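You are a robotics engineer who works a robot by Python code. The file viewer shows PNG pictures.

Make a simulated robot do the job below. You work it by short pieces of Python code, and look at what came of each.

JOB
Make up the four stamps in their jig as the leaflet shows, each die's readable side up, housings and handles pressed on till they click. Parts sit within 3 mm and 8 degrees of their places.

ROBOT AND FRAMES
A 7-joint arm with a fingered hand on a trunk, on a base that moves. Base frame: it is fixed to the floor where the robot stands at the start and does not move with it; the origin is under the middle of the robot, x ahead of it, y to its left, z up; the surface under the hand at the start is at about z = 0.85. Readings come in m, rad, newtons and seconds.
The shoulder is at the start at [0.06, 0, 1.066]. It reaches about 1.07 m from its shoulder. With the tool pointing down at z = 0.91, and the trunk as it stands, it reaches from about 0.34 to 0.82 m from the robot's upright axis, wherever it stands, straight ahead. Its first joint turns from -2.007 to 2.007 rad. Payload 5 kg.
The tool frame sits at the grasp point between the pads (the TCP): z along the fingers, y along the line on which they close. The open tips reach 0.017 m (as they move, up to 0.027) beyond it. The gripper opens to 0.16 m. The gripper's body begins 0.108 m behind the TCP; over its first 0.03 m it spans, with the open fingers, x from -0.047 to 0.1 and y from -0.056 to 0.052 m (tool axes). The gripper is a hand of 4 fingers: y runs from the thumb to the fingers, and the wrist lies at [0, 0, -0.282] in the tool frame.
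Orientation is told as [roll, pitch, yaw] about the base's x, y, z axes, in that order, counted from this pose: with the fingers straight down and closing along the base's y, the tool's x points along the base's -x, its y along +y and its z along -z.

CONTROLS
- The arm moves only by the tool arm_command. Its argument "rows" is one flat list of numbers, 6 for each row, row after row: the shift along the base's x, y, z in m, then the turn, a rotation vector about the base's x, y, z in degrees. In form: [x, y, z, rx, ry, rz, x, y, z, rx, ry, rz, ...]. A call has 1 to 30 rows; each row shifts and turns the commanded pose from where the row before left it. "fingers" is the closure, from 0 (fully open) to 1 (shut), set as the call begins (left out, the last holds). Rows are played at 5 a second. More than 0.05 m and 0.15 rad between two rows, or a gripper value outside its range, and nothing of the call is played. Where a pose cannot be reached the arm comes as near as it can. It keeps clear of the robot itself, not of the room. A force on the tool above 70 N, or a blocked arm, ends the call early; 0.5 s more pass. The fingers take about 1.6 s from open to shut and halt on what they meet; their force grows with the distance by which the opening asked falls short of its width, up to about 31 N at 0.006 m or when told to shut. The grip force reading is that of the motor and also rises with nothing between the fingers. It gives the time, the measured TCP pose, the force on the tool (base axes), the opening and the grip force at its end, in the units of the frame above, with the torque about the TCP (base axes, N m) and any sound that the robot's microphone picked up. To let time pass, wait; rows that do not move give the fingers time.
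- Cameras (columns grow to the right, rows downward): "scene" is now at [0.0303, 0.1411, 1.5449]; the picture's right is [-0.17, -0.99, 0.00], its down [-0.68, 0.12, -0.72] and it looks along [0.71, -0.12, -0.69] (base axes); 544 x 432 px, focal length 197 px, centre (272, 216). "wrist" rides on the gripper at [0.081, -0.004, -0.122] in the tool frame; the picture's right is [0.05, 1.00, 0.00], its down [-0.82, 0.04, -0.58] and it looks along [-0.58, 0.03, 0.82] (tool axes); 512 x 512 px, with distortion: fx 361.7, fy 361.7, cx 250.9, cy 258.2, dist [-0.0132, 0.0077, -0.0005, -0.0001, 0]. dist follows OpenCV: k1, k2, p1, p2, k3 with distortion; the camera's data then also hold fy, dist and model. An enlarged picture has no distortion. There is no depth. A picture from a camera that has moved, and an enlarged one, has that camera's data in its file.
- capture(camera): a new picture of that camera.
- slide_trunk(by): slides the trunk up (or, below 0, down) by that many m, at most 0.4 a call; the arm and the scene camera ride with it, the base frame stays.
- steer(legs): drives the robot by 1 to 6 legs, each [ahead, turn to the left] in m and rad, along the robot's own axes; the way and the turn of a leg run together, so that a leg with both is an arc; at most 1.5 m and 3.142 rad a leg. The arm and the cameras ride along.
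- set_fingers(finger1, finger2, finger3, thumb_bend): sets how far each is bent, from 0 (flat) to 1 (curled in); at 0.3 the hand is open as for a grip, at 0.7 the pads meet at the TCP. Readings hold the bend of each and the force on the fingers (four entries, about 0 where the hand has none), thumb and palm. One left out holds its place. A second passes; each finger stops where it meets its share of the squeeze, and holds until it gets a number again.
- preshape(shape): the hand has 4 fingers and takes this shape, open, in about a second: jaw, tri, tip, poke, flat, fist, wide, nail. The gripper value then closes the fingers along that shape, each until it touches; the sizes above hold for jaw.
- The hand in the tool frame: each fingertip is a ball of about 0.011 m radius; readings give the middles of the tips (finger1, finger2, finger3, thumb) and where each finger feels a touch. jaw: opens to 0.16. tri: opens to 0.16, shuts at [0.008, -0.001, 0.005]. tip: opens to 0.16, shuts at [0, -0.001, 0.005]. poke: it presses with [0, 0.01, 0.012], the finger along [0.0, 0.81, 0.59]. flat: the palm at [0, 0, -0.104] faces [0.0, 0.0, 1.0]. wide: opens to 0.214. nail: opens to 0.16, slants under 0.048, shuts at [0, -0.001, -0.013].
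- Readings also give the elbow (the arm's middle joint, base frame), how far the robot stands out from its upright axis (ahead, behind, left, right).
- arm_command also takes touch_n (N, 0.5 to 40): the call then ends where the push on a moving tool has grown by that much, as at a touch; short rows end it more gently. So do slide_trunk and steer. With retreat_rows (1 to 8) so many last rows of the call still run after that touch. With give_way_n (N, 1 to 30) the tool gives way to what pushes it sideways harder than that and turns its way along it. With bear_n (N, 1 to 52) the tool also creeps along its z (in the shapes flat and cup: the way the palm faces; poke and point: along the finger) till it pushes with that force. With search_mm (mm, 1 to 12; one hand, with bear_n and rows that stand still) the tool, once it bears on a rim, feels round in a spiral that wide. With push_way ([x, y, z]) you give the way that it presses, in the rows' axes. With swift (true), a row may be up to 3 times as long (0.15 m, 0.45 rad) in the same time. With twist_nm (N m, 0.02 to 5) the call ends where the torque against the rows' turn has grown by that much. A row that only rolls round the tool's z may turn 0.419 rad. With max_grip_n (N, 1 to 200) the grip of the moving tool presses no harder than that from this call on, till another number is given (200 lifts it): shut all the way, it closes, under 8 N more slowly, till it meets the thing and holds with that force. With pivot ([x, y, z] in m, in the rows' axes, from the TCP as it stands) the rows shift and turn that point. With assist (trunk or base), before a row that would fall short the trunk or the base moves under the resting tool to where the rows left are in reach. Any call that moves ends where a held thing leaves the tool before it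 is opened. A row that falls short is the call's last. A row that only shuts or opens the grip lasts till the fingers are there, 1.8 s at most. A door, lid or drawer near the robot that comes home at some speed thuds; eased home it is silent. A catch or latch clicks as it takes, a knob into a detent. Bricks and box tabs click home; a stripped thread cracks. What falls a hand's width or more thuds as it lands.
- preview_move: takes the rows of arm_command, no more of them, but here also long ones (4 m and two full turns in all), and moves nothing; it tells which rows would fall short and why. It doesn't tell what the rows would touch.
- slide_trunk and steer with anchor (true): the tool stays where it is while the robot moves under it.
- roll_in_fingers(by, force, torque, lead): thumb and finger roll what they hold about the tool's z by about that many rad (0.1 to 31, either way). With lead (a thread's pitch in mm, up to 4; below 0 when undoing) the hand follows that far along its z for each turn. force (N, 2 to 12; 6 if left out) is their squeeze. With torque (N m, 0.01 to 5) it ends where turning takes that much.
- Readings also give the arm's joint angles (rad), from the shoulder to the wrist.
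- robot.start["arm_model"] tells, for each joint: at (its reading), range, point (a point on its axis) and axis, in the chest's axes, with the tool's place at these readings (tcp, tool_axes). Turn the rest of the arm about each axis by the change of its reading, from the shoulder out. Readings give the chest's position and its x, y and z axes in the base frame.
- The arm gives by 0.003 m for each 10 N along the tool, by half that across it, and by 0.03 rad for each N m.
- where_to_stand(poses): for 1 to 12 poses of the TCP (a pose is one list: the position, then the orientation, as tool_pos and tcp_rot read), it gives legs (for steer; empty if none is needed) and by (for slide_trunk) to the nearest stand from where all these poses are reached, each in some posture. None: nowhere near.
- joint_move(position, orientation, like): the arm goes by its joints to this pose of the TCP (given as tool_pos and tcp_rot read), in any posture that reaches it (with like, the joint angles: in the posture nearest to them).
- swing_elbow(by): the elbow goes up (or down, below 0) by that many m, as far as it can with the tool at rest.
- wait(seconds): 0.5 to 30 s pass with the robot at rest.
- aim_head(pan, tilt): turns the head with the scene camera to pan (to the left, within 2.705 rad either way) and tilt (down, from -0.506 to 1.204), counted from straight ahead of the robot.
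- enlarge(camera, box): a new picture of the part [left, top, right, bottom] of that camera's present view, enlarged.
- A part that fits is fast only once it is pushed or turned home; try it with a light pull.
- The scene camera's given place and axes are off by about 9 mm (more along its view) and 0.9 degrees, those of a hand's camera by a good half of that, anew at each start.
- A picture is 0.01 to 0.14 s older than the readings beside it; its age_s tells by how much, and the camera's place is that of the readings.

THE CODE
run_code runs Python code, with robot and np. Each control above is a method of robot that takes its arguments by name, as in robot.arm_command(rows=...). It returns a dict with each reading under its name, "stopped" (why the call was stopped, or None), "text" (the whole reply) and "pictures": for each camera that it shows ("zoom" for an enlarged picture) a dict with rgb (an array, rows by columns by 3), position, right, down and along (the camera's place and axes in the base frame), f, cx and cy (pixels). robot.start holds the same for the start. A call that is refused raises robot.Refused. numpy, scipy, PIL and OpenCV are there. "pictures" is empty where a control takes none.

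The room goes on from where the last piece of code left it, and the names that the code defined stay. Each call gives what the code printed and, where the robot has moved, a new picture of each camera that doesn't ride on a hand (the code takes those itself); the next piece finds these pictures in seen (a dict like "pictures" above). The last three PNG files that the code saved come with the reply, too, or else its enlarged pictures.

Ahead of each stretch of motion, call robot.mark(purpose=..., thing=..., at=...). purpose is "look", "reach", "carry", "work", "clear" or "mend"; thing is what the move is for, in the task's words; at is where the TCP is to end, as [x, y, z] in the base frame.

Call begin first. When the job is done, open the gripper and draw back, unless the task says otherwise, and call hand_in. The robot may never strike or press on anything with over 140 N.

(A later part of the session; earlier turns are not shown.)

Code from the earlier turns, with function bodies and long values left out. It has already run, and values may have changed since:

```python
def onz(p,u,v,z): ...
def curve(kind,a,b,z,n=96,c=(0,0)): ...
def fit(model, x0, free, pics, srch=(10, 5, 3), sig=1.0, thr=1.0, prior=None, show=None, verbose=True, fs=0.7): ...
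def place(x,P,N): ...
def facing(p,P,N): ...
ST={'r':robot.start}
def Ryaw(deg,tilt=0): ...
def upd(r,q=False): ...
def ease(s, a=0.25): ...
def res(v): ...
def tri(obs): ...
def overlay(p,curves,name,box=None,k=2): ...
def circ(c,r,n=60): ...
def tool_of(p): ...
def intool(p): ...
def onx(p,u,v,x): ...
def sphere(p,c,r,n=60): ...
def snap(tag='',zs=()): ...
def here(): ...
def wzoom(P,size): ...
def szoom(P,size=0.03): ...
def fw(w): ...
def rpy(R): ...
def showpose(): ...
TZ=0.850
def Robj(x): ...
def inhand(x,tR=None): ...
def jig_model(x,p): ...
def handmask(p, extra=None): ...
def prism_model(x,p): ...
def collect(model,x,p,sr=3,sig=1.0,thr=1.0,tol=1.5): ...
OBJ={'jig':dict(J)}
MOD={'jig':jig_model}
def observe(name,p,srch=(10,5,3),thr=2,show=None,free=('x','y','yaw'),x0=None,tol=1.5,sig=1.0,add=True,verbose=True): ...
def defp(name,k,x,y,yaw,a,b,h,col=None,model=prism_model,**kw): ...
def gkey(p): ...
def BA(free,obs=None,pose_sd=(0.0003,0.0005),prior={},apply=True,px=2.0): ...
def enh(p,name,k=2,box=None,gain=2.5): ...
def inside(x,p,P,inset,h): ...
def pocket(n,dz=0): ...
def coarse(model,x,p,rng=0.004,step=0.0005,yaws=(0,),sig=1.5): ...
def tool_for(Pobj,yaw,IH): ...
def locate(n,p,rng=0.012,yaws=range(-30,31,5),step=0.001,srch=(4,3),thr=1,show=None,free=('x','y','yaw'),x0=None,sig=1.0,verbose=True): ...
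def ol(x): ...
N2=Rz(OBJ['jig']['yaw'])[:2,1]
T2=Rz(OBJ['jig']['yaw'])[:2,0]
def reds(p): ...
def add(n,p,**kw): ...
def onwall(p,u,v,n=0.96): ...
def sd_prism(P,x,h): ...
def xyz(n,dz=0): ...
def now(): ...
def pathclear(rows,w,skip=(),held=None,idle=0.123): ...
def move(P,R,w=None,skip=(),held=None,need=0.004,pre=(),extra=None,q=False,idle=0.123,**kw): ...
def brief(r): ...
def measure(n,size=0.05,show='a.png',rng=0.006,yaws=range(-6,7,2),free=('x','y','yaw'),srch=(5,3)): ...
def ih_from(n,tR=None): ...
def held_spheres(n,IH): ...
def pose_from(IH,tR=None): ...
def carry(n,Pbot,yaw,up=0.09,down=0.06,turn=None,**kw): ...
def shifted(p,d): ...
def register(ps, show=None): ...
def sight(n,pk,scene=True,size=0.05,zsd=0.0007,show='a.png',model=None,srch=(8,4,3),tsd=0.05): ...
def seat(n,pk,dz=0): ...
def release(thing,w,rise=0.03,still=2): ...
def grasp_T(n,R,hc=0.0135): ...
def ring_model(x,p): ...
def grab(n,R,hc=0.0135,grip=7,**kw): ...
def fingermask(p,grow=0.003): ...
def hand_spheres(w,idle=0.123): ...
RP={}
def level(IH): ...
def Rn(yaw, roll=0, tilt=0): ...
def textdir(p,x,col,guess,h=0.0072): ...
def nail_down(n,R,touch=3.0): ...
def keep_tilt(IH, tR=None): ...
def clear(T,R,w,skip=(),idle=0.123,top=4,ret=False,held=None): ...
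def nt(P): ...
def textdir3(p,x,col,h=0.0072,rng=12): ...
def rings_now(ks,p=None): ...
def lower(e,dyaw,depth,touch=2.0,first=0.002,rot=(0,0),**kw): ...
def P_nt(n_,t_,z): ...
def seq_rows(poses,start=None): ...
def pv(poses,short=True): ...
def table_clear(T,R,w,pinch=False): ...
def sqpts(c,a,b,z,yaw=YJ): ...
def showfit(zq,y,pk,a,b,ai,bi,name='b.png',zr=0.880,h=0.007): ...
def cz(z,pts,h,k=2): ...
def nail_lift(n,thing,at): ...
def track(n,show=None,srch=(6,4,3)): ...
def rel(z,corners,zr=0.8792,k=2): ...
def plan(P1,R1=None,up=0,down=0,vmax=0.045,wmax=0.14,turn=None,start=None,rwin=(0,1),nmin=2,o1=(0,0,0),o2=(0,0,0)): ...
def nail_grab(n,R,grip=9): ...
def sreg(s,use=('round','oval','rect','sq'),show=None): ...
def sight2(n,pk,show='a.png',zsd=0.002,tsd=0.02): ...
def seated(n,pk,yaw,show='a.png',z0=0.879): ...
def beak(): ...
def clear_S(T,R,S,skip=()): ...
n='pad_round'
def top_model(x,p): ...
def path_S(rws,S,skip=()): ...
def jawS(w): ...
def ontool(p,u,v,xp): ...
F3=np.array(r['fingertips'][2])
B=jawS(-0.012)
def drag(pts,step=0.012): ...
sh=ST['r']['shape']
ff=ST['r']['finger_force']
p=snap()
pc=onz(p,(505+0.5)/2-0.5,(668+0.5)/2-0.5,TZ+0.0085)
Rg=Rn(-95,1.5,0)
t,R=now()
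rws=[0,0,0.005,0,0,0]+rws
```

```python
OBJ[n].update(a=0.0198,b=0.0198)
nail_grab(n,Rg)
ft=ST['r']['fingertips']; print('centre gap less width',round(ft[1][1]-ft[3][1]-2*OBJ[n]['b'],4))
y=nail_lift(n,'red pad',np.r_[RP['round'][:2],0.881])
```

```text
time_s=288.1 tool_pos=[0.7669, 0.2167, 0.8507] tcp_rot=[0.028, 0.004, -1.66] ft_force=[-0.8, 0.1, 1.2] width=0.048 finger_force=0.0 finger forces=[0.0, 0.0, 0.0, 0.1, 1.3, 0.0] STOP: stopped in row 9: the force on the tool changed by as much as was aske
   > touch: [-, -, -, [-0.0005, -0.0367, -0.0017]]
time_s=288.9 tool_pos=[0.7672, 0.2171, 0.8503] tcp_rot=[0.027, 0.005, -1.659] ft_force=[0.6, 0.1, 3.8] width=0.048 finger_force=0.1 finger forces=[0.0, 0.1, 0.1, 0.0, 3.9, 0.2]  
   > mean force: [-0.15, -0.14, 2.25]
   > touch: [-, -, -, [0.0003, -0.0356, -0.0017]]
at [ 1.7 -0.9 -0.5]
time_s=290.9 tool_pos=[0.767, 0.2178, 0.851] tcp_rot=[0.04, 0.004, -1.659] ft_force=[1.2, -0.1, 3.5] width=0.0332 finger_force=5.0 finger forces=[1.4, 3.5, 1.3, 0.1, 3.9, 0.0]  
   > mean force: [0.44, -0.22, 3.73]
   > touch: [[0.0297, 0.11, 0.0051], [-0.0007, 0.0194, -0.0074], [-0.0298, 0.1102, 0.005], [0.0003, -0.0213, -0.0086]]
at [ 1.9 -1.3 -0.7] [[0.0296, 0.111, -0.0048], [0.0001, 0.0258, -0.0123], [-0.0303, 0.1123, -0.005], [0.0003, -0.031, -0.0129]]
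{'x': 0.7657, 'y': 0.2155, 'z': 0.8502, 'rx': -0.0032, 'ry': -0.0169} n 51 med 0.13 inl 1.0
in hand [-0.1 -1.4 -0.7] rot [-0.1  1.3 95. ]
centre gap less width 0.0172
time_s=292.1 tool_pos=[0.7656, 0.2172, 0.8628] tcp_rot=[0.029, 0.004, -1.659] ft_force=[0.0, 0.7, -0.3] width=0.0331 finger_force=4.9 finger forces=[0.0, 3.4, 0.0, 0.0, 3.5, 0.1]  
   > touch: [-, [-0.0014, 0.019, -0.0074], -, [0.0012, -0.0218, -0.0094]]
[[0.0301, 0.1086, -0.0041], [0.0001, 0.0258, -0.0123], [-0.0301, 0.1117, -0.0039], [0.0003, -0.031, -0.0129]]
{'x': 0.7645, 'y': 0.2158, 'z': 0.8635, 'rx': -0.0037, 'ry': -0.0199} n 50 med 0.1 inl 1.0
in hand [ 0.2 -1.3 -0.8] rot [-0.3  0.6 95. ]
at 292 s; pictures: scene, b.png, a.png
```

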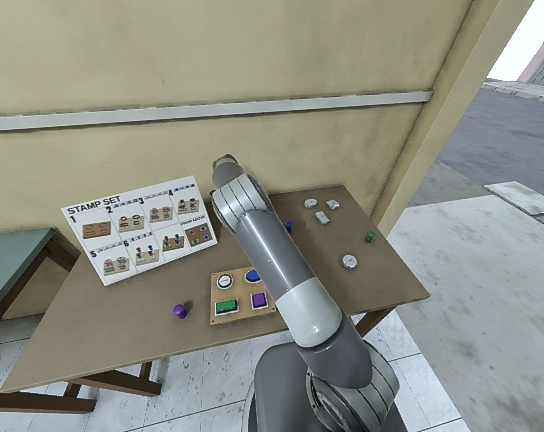

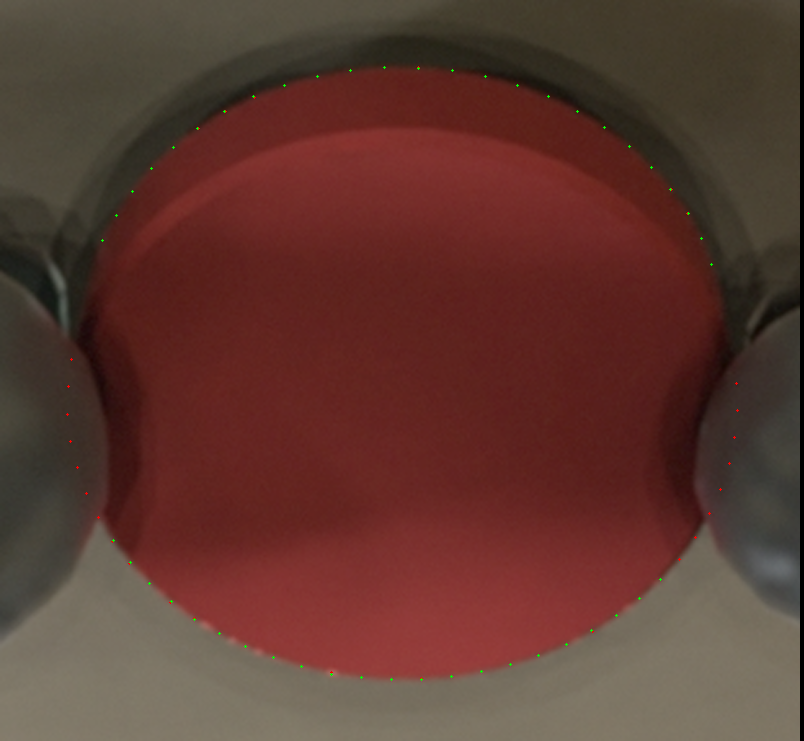

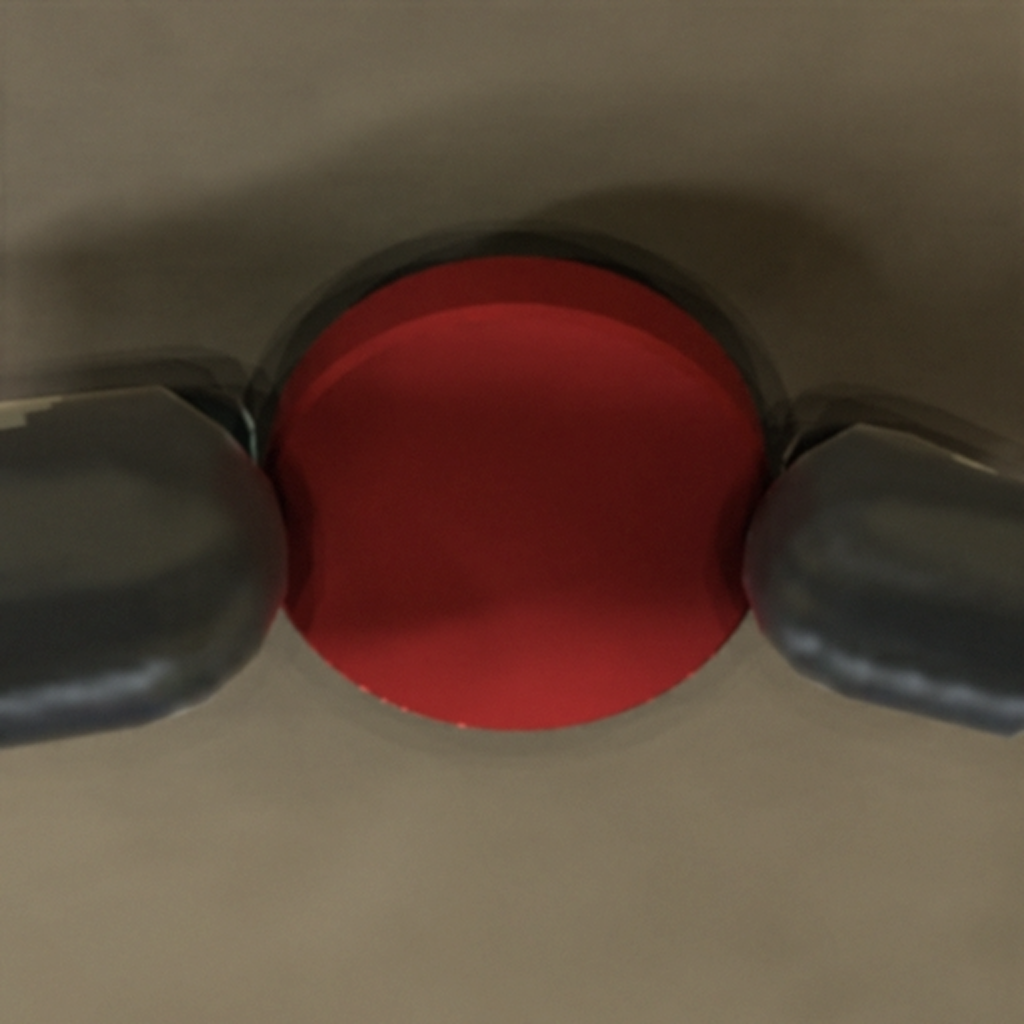

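```python
IH=ST['IH']; pk=RP['round']
R=Rn(-92,1.0,0); T=pk+[0,0,0.0195]-R@IH[0]
r=move(T,R,skip=[n],held=held_spheres(n,IH),up=0.03,down=0.03,o1=np.r_[-N2*0.13+T2*0.03,0],o2=np.r_[N2*0.05+T2*0.03,0],vmax=0.028,need=0.003)
print(r['fingertips'])
ST['use']=['round']
e,dyaw,y=sight2(n,pk); zq=ST['pics'][0]
g=dict(OBJ['ring_round'],z=0.8665)
overlay(zq,[place(g,*curve('e',0.0235,0.0235,0.0137,96))[0],place(g,*curve('e',0.0205,0.0205,0.0137,96))[0]],'c.png',box=(150,100,900,800))
```

```text
14 rows, path clear: ring_round 5, die_round 11, jig 19
time_s=295.2 tool_pos=[0.4432, 0.1624, 0.8837] tcp_rot=[0.015, 0.002, -1.611] ft_force=[1.1, -0.3, 0.2] width=0.0334 finger_force=4.6 finger forces=[0.1, 3.8, 0.1, 0.0, 3.9, 0.0]  
   > touch: [-, [-0.0011, 0.0189, -0.0078], -, [0.0012, -0.0209, -0.0102]]
[[0.0301, 0.1086, -0.0041], [0.0001, 0.0258, -0.0123], [-0.0298, 0.1095, -0.0036], [0.0003, -0.031, -0.0129]]
register mm [-0.3 -0.3 -0.6] n 130 med 0.5 | read-cam [ 0.8  0.6 -1.1]
{'x': 0.4411, 'y': 0.1618, 'z': 0.885, 'rx': -0.0001, 'ry': -0.0046} n 49 med 0.2 inl 1.0
in hand [ 0.2 -1.1 -0.7] rot [-0.   0.7 95. ]
to go mm [ 0.4 -0.9] yaw 18.3 tilt [-0.  -0.3] bottom over floor 18.5
scene register mm [0.  0.1 0. ] n 163 med 0.29
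{'x': 0.4411, 'y': 0.1618, 'z': 0.885} n 80 med 0.28 inl 0.98
wrist n,t 0.05 0.97 | stereo n,t 0.03 0.98 over floor 18.5
at 295 s; pictures: scene, a.png, c.png
```

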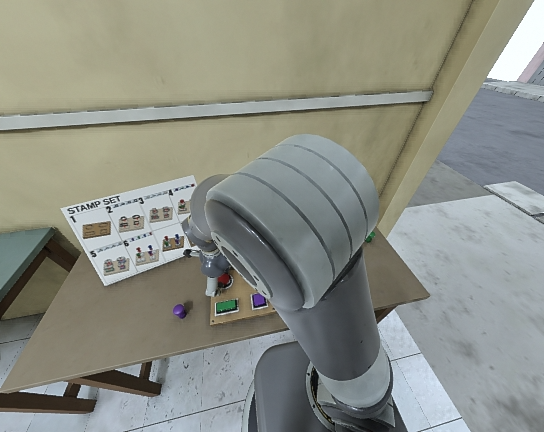

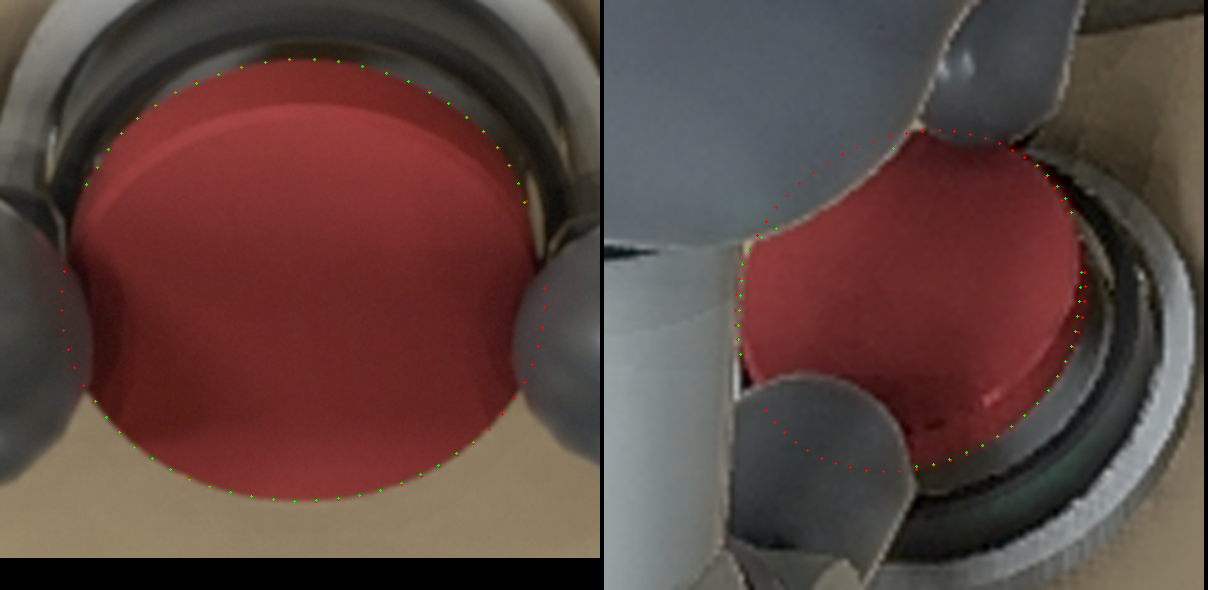

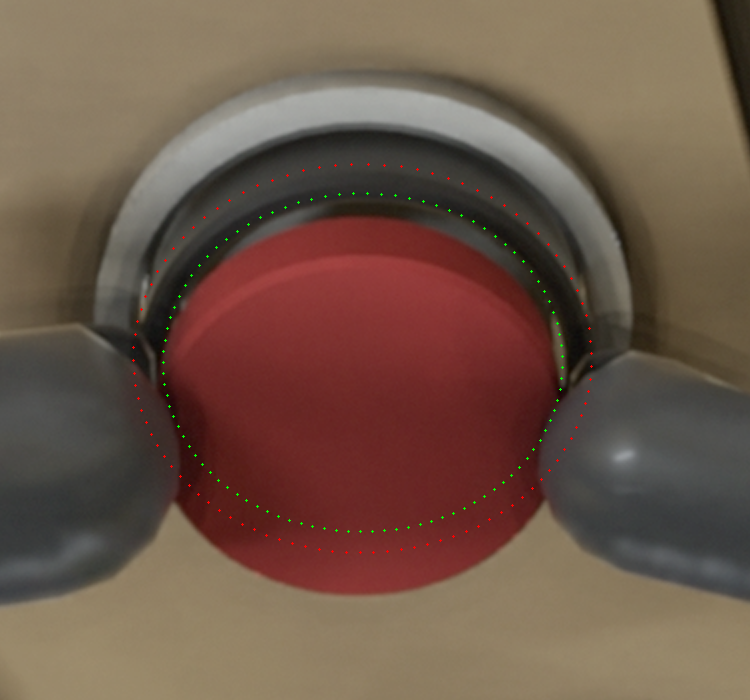

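```python
RP['round']=RP['round']+[0.0003,-0.0007,0]; pk=RP['round']; OBJ['ring_round'].update(x=pk[0],y=pk[1])
r=lower(e+[0.0003,-0.0007],0.0,0.0040,touch=3.5)
e,dyaw,y=sight2(n,pk); zq=ST['pics'][0]
g=dict(OBJ['ring_round'],z=0.8665)
overlay(zq,[place(g,*curve('e',0.0235,0.0235,0.0137,96))[0],place(g,*curve('e',0.0205,0.0205,0.0137,96))[0]],'c.png',box=(150,100,900,800))
```

```text
time_s=295.9 tool_pos=[0.4436, 0.1607, 0.8818] tcp_rot=[0.013, 0.002, -1.611] ft_force=[-0.9, 0.7, 0.3] width=0.0334 finger_force=5.6 finger forces=[0.0, 3.7, 0.0, 0.0, 3.9, 0.0]  
   > touch: [-, [-0.0009, 0.0189, -0.0081], -, [0.0017, -0.0205, -0.0095]]
part at {'x': 0.4427, 'y': 0.1608, 'z': 0.8816, 'yaw': 0.0493, 'rx': -0.0021, 'ry': -0.0022}
register mm [-1.8 -0.   0.9] n 129 med 0.34 | read-cam [-0.3  0.3  1.8]
{'x': 0.441, 'y': 0.1602, 'z': 0.8811, 'rx': -0.0026, 'ry': -0.0018} n 49 med 0.24 inl 0.98
in hand [-0.2 -1.2 -0.2] rot [-0.1  0.7 95. ]
to go mm [ 0.8 -0.1] yaw 18.3 tilt [-0.1 -0.1] bottom over floor 14.6
scene register mm [0.1 0.1 0. ] n 151 med 0.24
{'x': 0.441, 'y': 0.1603, 'z': 0.8812} n 82 med 0.35 inl 0.98
wrist n,t 0.73 0.36 | stereo n,t 0.69 0.4 over floor 14.6
at 296 s; pictures: scene, a.png, c.png
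```

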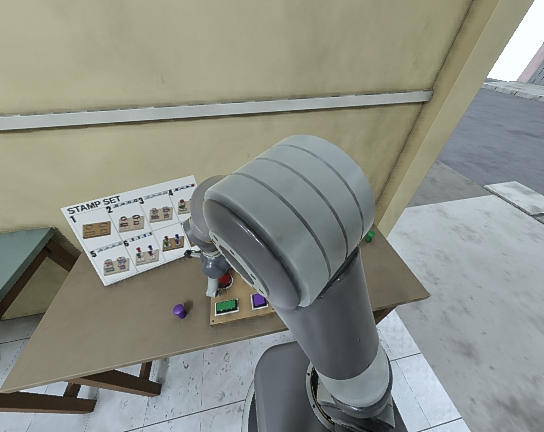

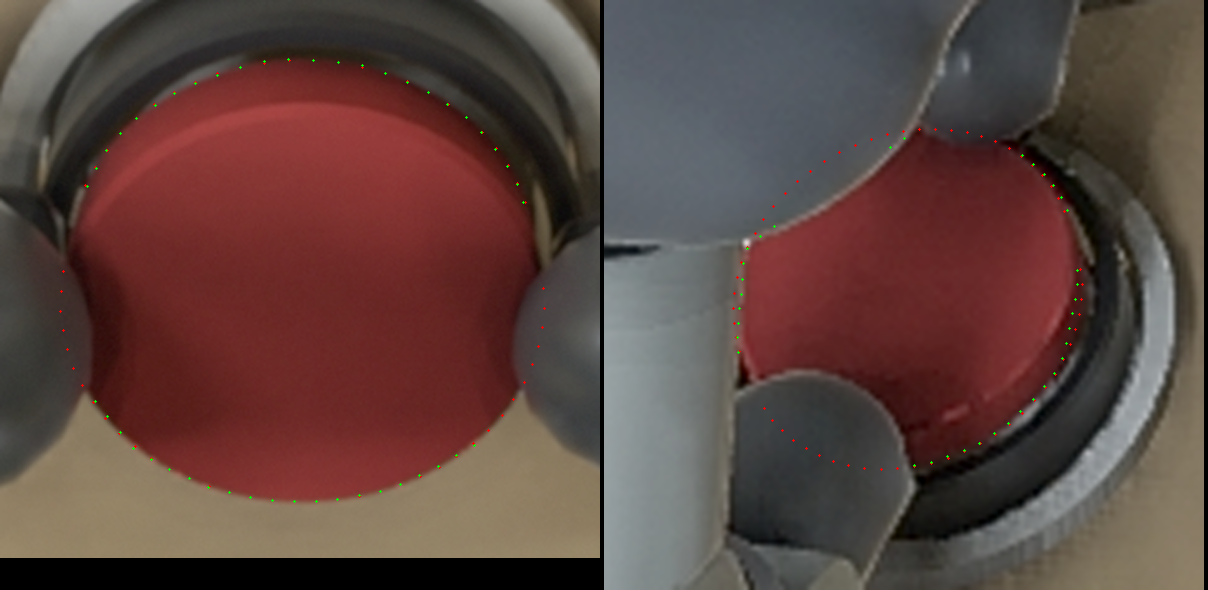

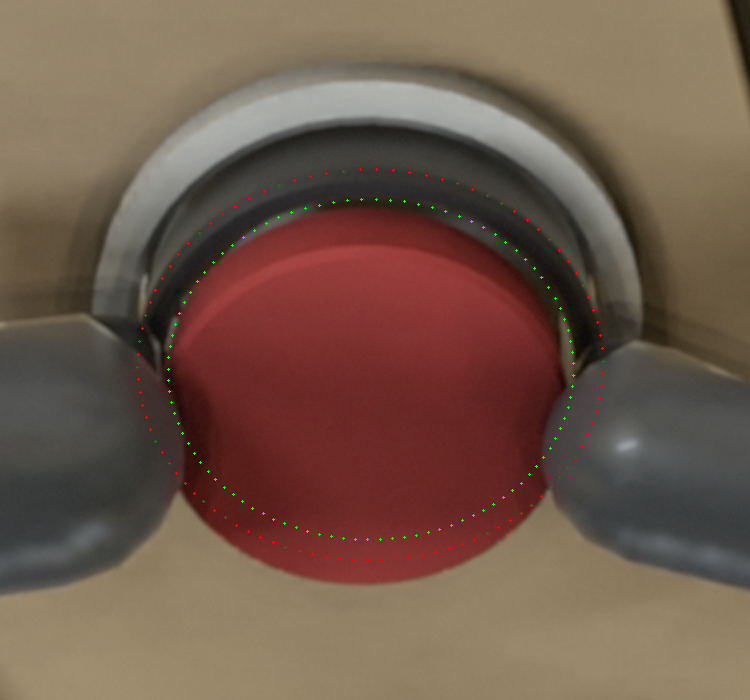

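```python
r=upd(robot.arm_command(rows=[0.0008,-0.0002,0,0,0,0]))
t,R=now(); robot.mark(purpose='clear',thing='red pad',at=t.tolist())
r=upd(robot.arm_command(rows=[0]*12,fingers=fw(0.047)))
z=wzoom(pk+[0,0,0.016],0.05); enh(z,'b.png',gain=1.6); y=seated(n,pk,0)
```

```text
time_s=296.4 tool_pos=[0.4446, 0.1595, 0.8807] tcp_rot=[0.013, 0.002, -1.611] ft_force=[0.5, -0.2, -0.6] width=0.0334 finger_force=5.6 finger forces=[0.1, 3.7, 0.0, 0.0, 3.9, 0.0]  
   > touch: [-, [-0.0019, 0.0191, -0.0071], -, [0.0011, -0.0213, -0.0086]]
time_s=297.7 tool_pos=[0.4446, 0.1595, 0.8807] tcp_rot=[0.013, 0.002, -1.611] ft_force=[-0.2, -0.4, -1.1] width=0.0488 finger_force=0.1 finger forces=[0.0, 0.1, 0.1, 0.1, 0.0, 0.1]  
   > mean force: [-0.24, -0.04, 0.17]
register mm [-1.6  1.  -0.4] n 143 med 0.36 | read-cam [-0.4  0.9 -0.8]
scene register mm [0.  0.1 0. ] n 157 med 0.24
{'x': 0.4421, 'y': 0.1588, 'z': 0.879, 'rx': -0.0013, 'ry': -0.0384} n 83 med 0.43 inl 0.92
off n,t -0.16 1.42 z 0.879 tilt [-0.1 -2.2]
at 298 s; pictures: scene, b.png, a.png
```

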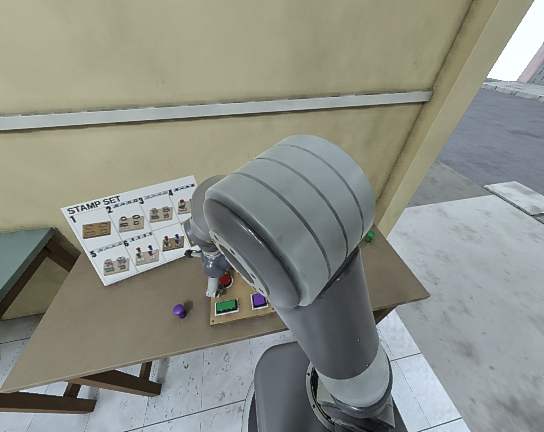

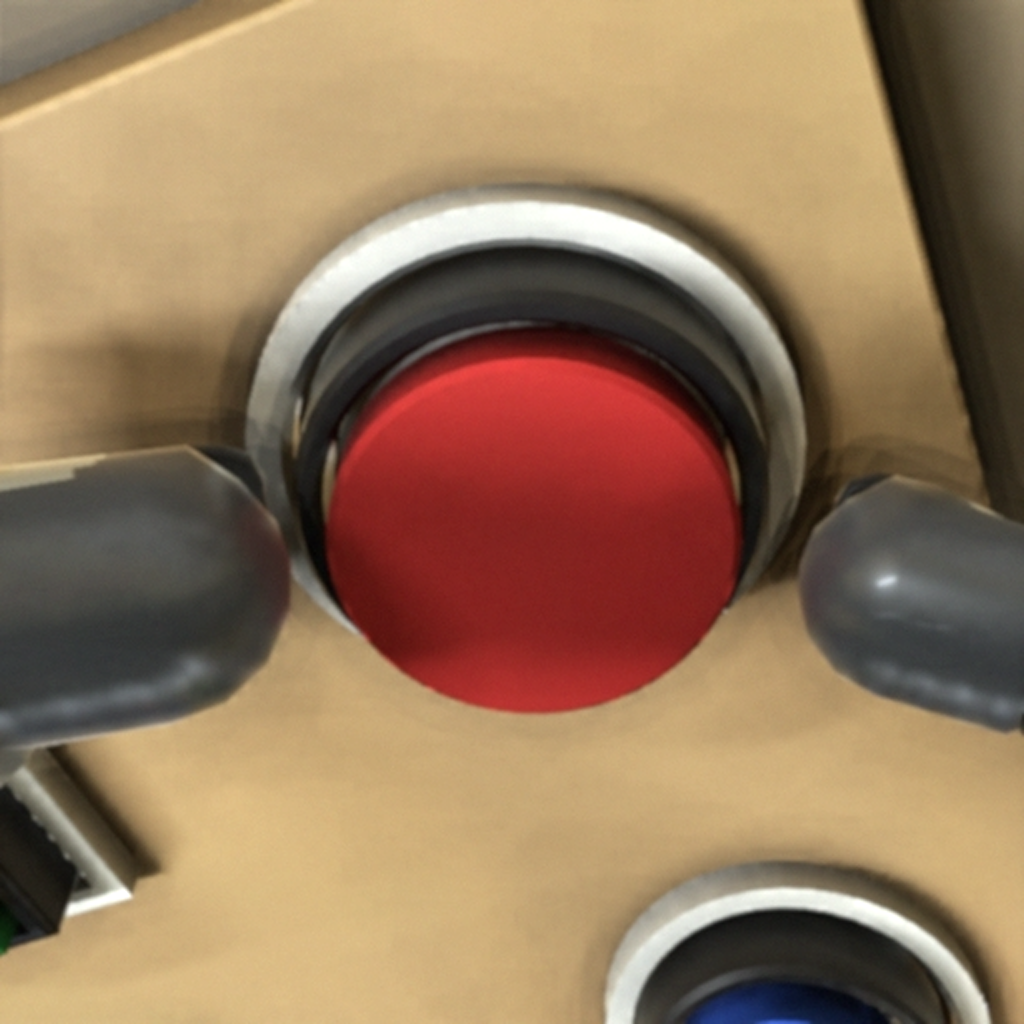

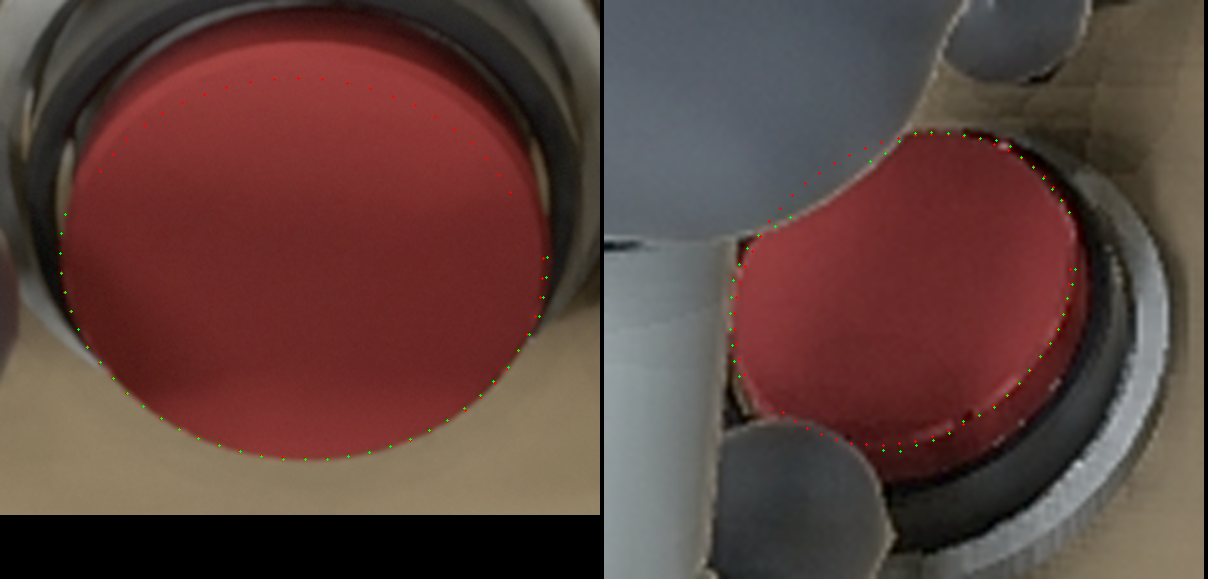

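```python
zq,s=ST['pics']
def top_model2(x,p):
    Pt,N=place(x,*curve(x['k'],x['a'],x['b'],x['h'],64)); f=facing(p,Pt,N)
    Pf,Nf=place(x,*curve(x['k'],x['a']-0.001,x['b']-0.001,x['h']+0.001,64))
    return [(Pt,N,-1,f<0.0,x['col']),(Pf,Nf,-1,f>0.15)]
for rx0 in (0,-0.1):
    x1=dict(y,rx=rx0,ry=0,z=0.879)
    y2=fit(top_model2,x1,['x','y','z','rx','ry'],[zq,s],srch=(8,5,3),thr=0.4,show='a.png')
    print(np.degrees([y2['rx'],y2['ry']]))
```

```text
{'x': 0.4423, 'y': 0.1593, 'z': 0.8791, 'rx': -0.0691, 'ry': 0.0164} n 91 med 0.29 inl 0.74
[-3.9594527   0.94150637]
{'x': 0.4423, 'y': 0.1597, 'z': 0.8791, 'rx': -0.1387, 'ry': 0.0028} n 88 med 0.61 inl 0.8
[-7.94750237  0.16011068]
at 298 s; pictures: a.png
```

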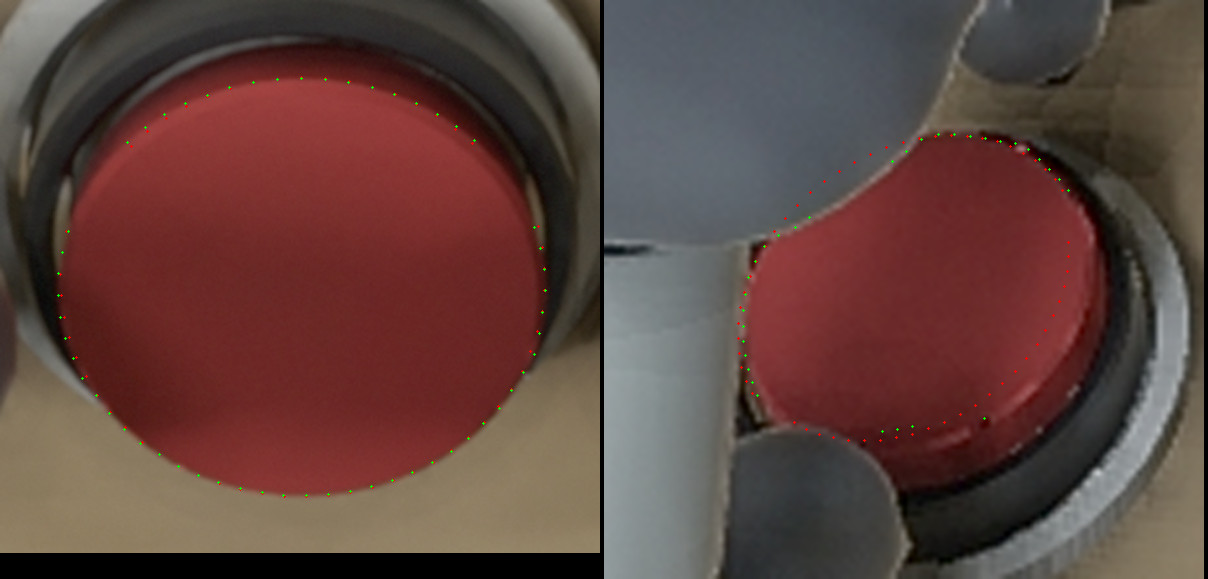

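```python
t,R=now(); robot.mark(purpose='mend',thing='red pad, hung on the ring edge',at=(t+[0,0.0016,0]).tolist())
r=upd(robot.arm_command(rows=[0]*18,fingers=1.0,max_grip_n=6))
r=upd(robot.arm_command(rows=[0,0.0008,0,0,0,0]*2))
z=wzoom(pk+[0,0,0.016],0.05); enh(z,'a.png',gain=1.6); s=szoom(pk+[0,0,0.015],0.025); enh(s,'b.png',gain=1.3)
```

```text
time_s=299.6 tool_pos=[0.4427, 0.1603, 0.8814] tcp_rot=[0.013, 0.002, -1.611] ft_force=[-0.3, -0.1, 1.9] width=0.0302 finger_force=5.5 finger forces=[0.0, 5.2, 0.0, 0.0, 5.4, 0.1]  
   > mean force: [-0.03, 0.18, 1.19]
   > touch: [-, [-0.0017, 0.0189, -0.0031], -, [0.0012, -0.0213, -0.0032]]
time_s=300.5 tool_pos=[0.4438, 0.1605, 0.8817] tcp_rot=[0.013, 0.002, -1.611] ft_force=[0.6, -0.5, 3.9] width=0.0302 finger_force=5.8 finger forces=[0.1, 6.1, 0.0, 0.0, 6.0, 0.1]  
   > touch: [-, [-0.0027, 0.0178, -0.0034], -, [0.0015, -0.0211, -0.0037]]
at 301 s; pictures: scene, a.png, b.png
```

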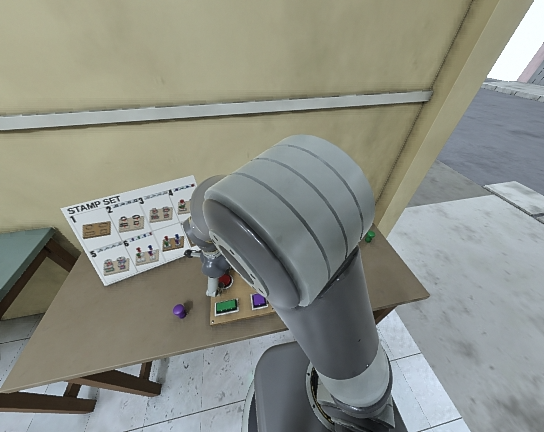

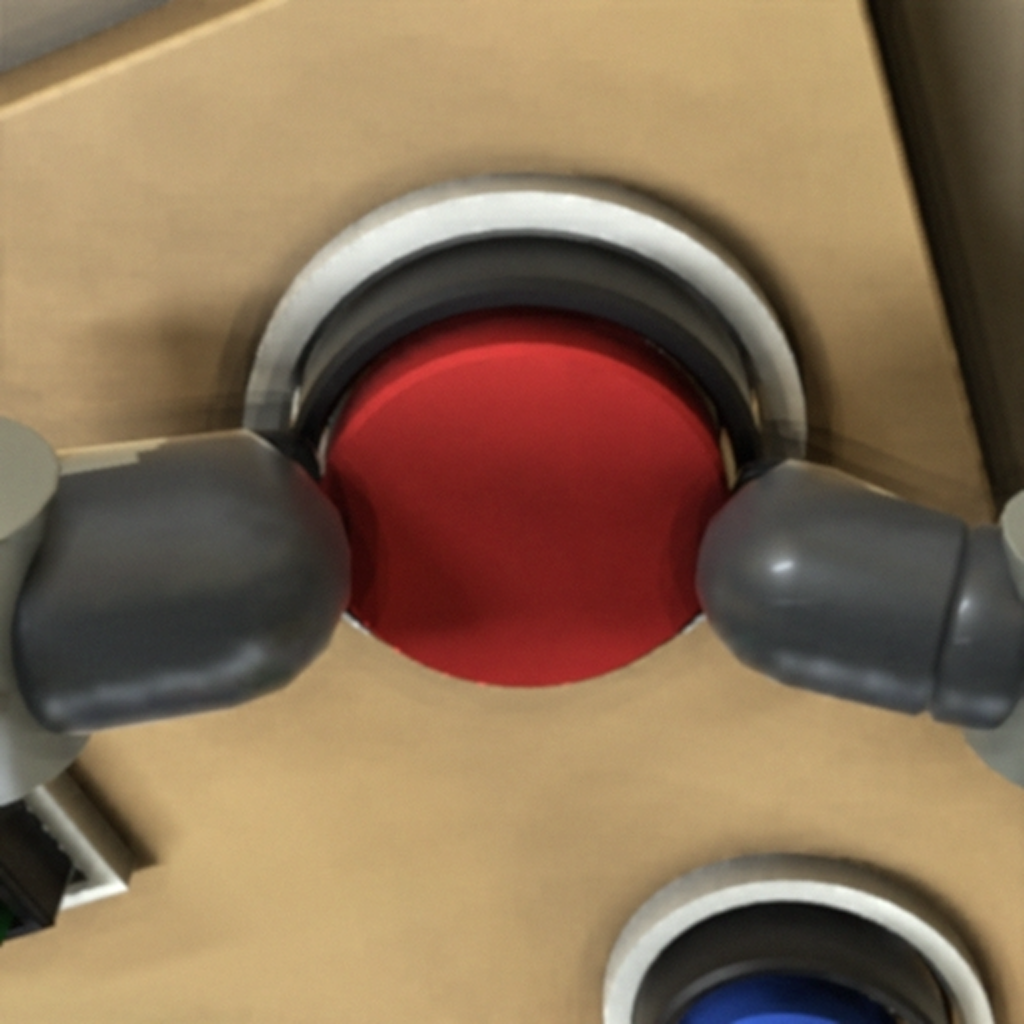

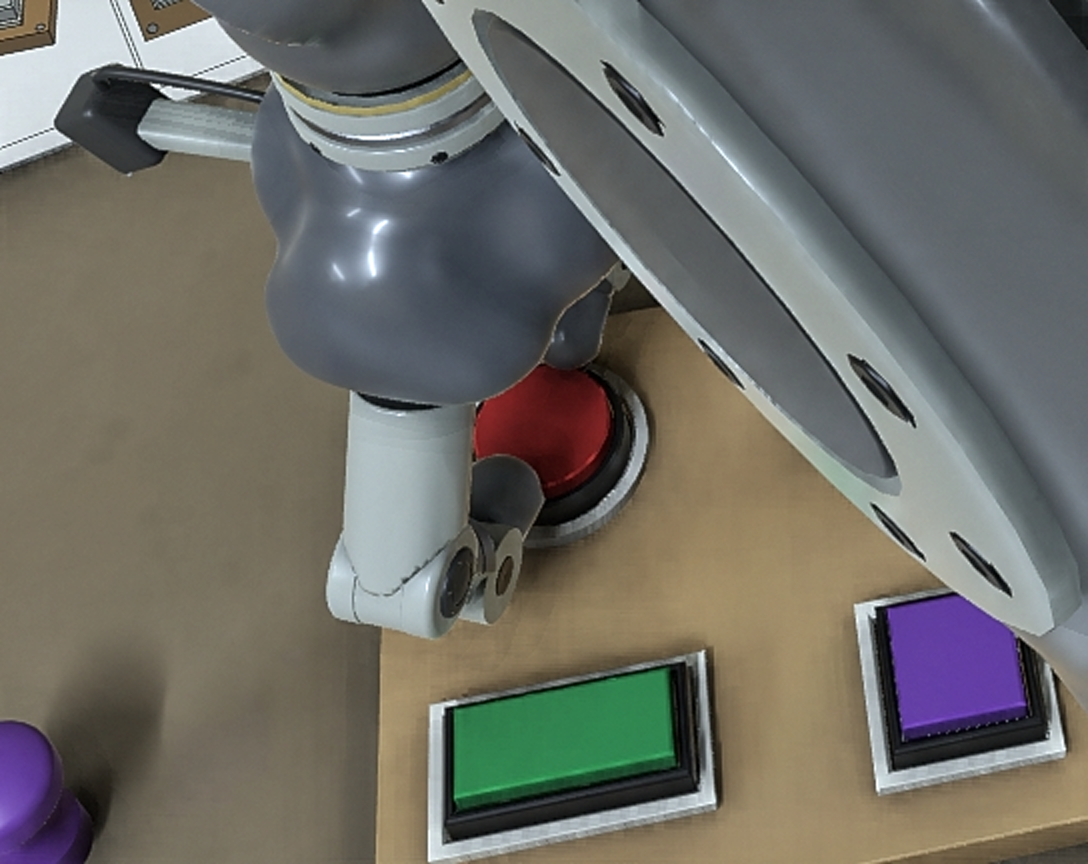

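```python
t,R=now(); robot.mark(purpose='clear',thing='red pad',at=(t+[0,0,0.004]).tolist())
r=upd(robot.arm_command(rows=[0]*6+[0,0,0.004,0,0,0],fingers=fw(0.047),max_grip_n=9))
z=wzoom(pk+[0,0,0.016],0.05); enh(z,'b.png',gain=1.6); y=seated(n,pk,0,z0=0.878)
zq,s=ST['pics']; y2=fit(top_model2,dict(y,rx=0,ry=0,z=0.878),['x','y','z','rx','ry'],[zq,s],srch=(8,5,3),thr=0.4,show='a.png'); print(np.degrees([y2['rx'],y2['ry']]))
```

```text
time_s=302.0 tool_pos=[0.4439, 0.1617, 0.8858] tcp_rot=[0.013, 0.002, -1.611] ft_force=[0.3, -0.4, 0.4] width=0.0481 finger_force=0.2 finger forces=[0.0, 0.0, 0.1, 0.1, 0.0, 0.0]  
register mm [-1.8  0.7  0.6] n 156 med 0.36 | read-cam [-0.6  1.3  1.3]
scene register mm [0.  0.1 0. ] n 178 med 0.24
{'x': 0.4412, 'y': 0.1597, 'z': 0.8785, 'rx': 0.0793, 'ry': -0.0347} n 86 med 0.39 inl 0.97
off n,t -0.74 0.23 z 0.8785 tilt [ 4.5 -2. ]
{'x': 0.4412, 'y': 0.1597, 'z': 0.8785, 'rx': 0.0793, 'ry': -0.0347} n 86 med 0.39 inl 0.95
[ 4.54124716 -1.98699495]
at 302 s; pictures: scene, b.png, a.png
```

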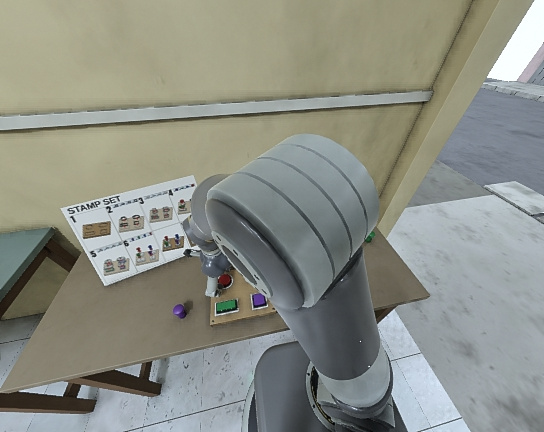

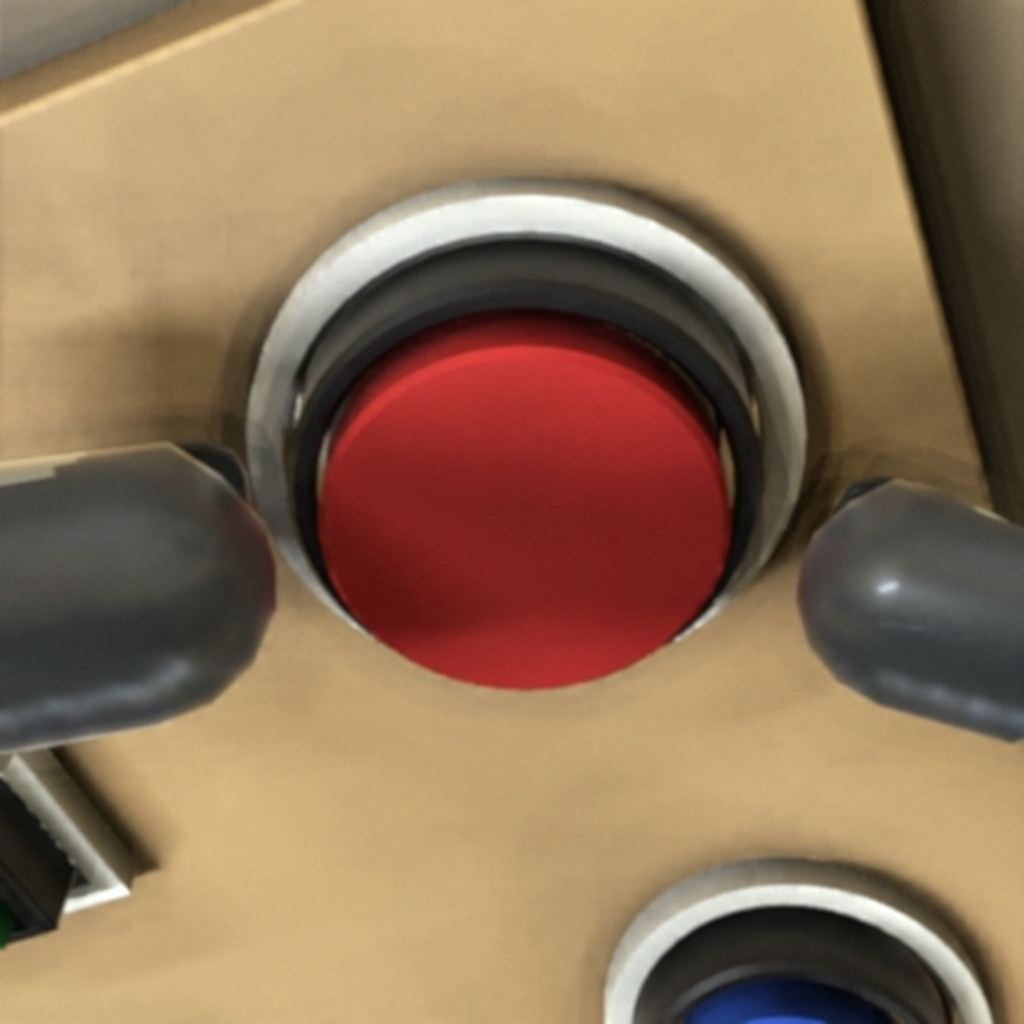

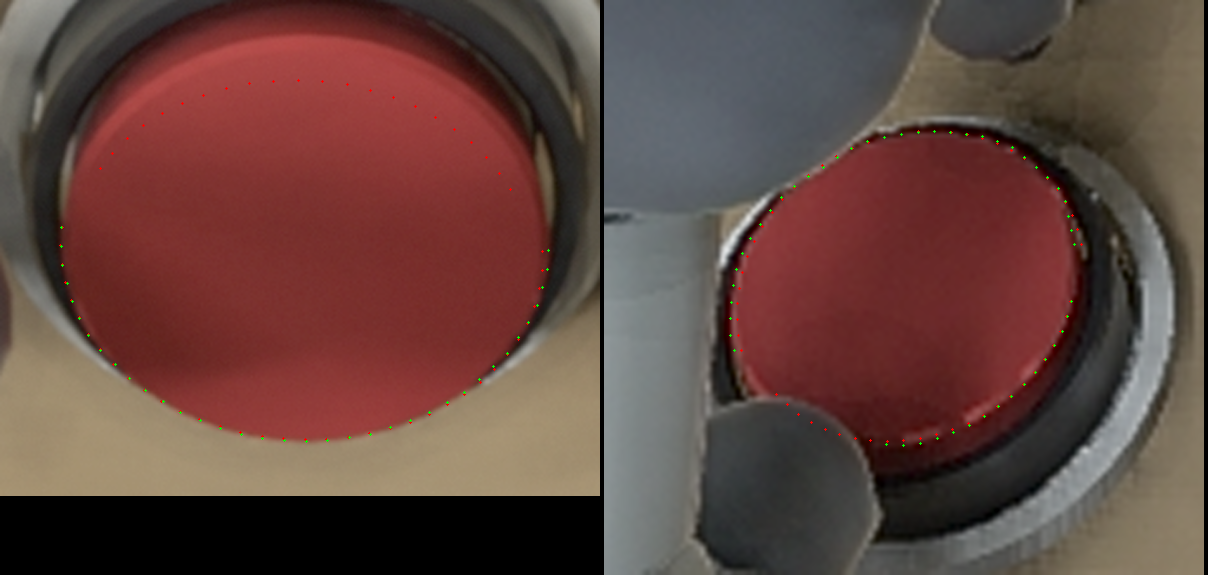

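```python
OBJ['pad_round'].update(x=y['x'],y=y['y'],z=0.878,h=0.0084); OBJ['pad_oval']['h']=0.0084
ST['ringpic']={'round':zq}
_hs3=hand_spheres
def hand_spheres(w,idle=0.123):
    if ST['r']['shape']=='jaw':
        S=[]; hw=w/2
        def chain(P,rs):
            for i in range(len(P)-1):
                for s in np.linspace(0,1,5): S.append(np.r_[np.array(P[i])*(1-s)+np.array(P[i+1])*s,rs[i]*(1-s)+rs[i+1]*s])
        for x in (-0.03,0,0.03): chain([(x,hw+0.011,0.0065),(x,0.031+hw*0.85,-0.012-hw*0.1),(x,0.049+hw*0.45,-0.05),(x,0.035,-0.105)],[0.0115,0.0125,0.014,0.014])
        chain([(0,-hw-0.013,0.004),(0,-0.026-hw*0.85,-0.018),(0,-0.05-hw*0.45,-0.052),(0,-0.035,-0.105)],[0.0135,0.014,0.016,0.016])
        return np.array(S+[[0,0,-0.15,0.062],[0.085,0,-0.128,0.024],[-0.055,0.01,-0.15,0.022],[0,0,-0.22,0.045],[0,0,-0.28,0.065]],float)
    return _hs3(w,idle)
n='h_round'; Rg=Ryaw(-159,0)
robot.mark(purpose='reach',thing='round grey housing',at=xyz(n,0.02).tolist())
r=move(xyz(n,0.062),Rg,skip=['pad_round','ring_round','die_round'],pre=[0,0,0.006,0,0,0],up=0.075,down=0.03,rwin=(0.1,0.9),need=0.008)
r=upd(robot.preshape(shape='jaw'))
z=wzoom(xyz(n,0.008),0.045); enh(z,'b.png',gain=1.2)
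s=szoom(np.r_[OBJ['jig']['x'],OBJ['jig']['y'],0.875],0.1); enh(s,'c.png',gain=1.3)
```

```text
15 rows, path clear: jig 21, pad_rect 23, ring_rect 25
time_s=306.1 tool_pos=[0.6128, -0.2934, 0.9119] tcp_rot=[0.001, -0.003, -2.77] ft_force=[0.2, -0.3, -0.3] width=0.048 finger_force=0.1 finger forces=[0.1, 0.1, 0.0, 0.1, 0.0, 0.0]  
time_s=307.0 tool_pos=[0.6128, -0.2935, 0.9119] tcp_rot=[0.001, -0.003, -2.77] ft_force=[-0.2, -0.4, -0.6] width=0.1586 finger_force=0.1 finger forces=[0.0, 0.1, 0.0, 0.0, 0.1, 0.0]  
at 307 s; pictures: scene, b.png, c.png
```

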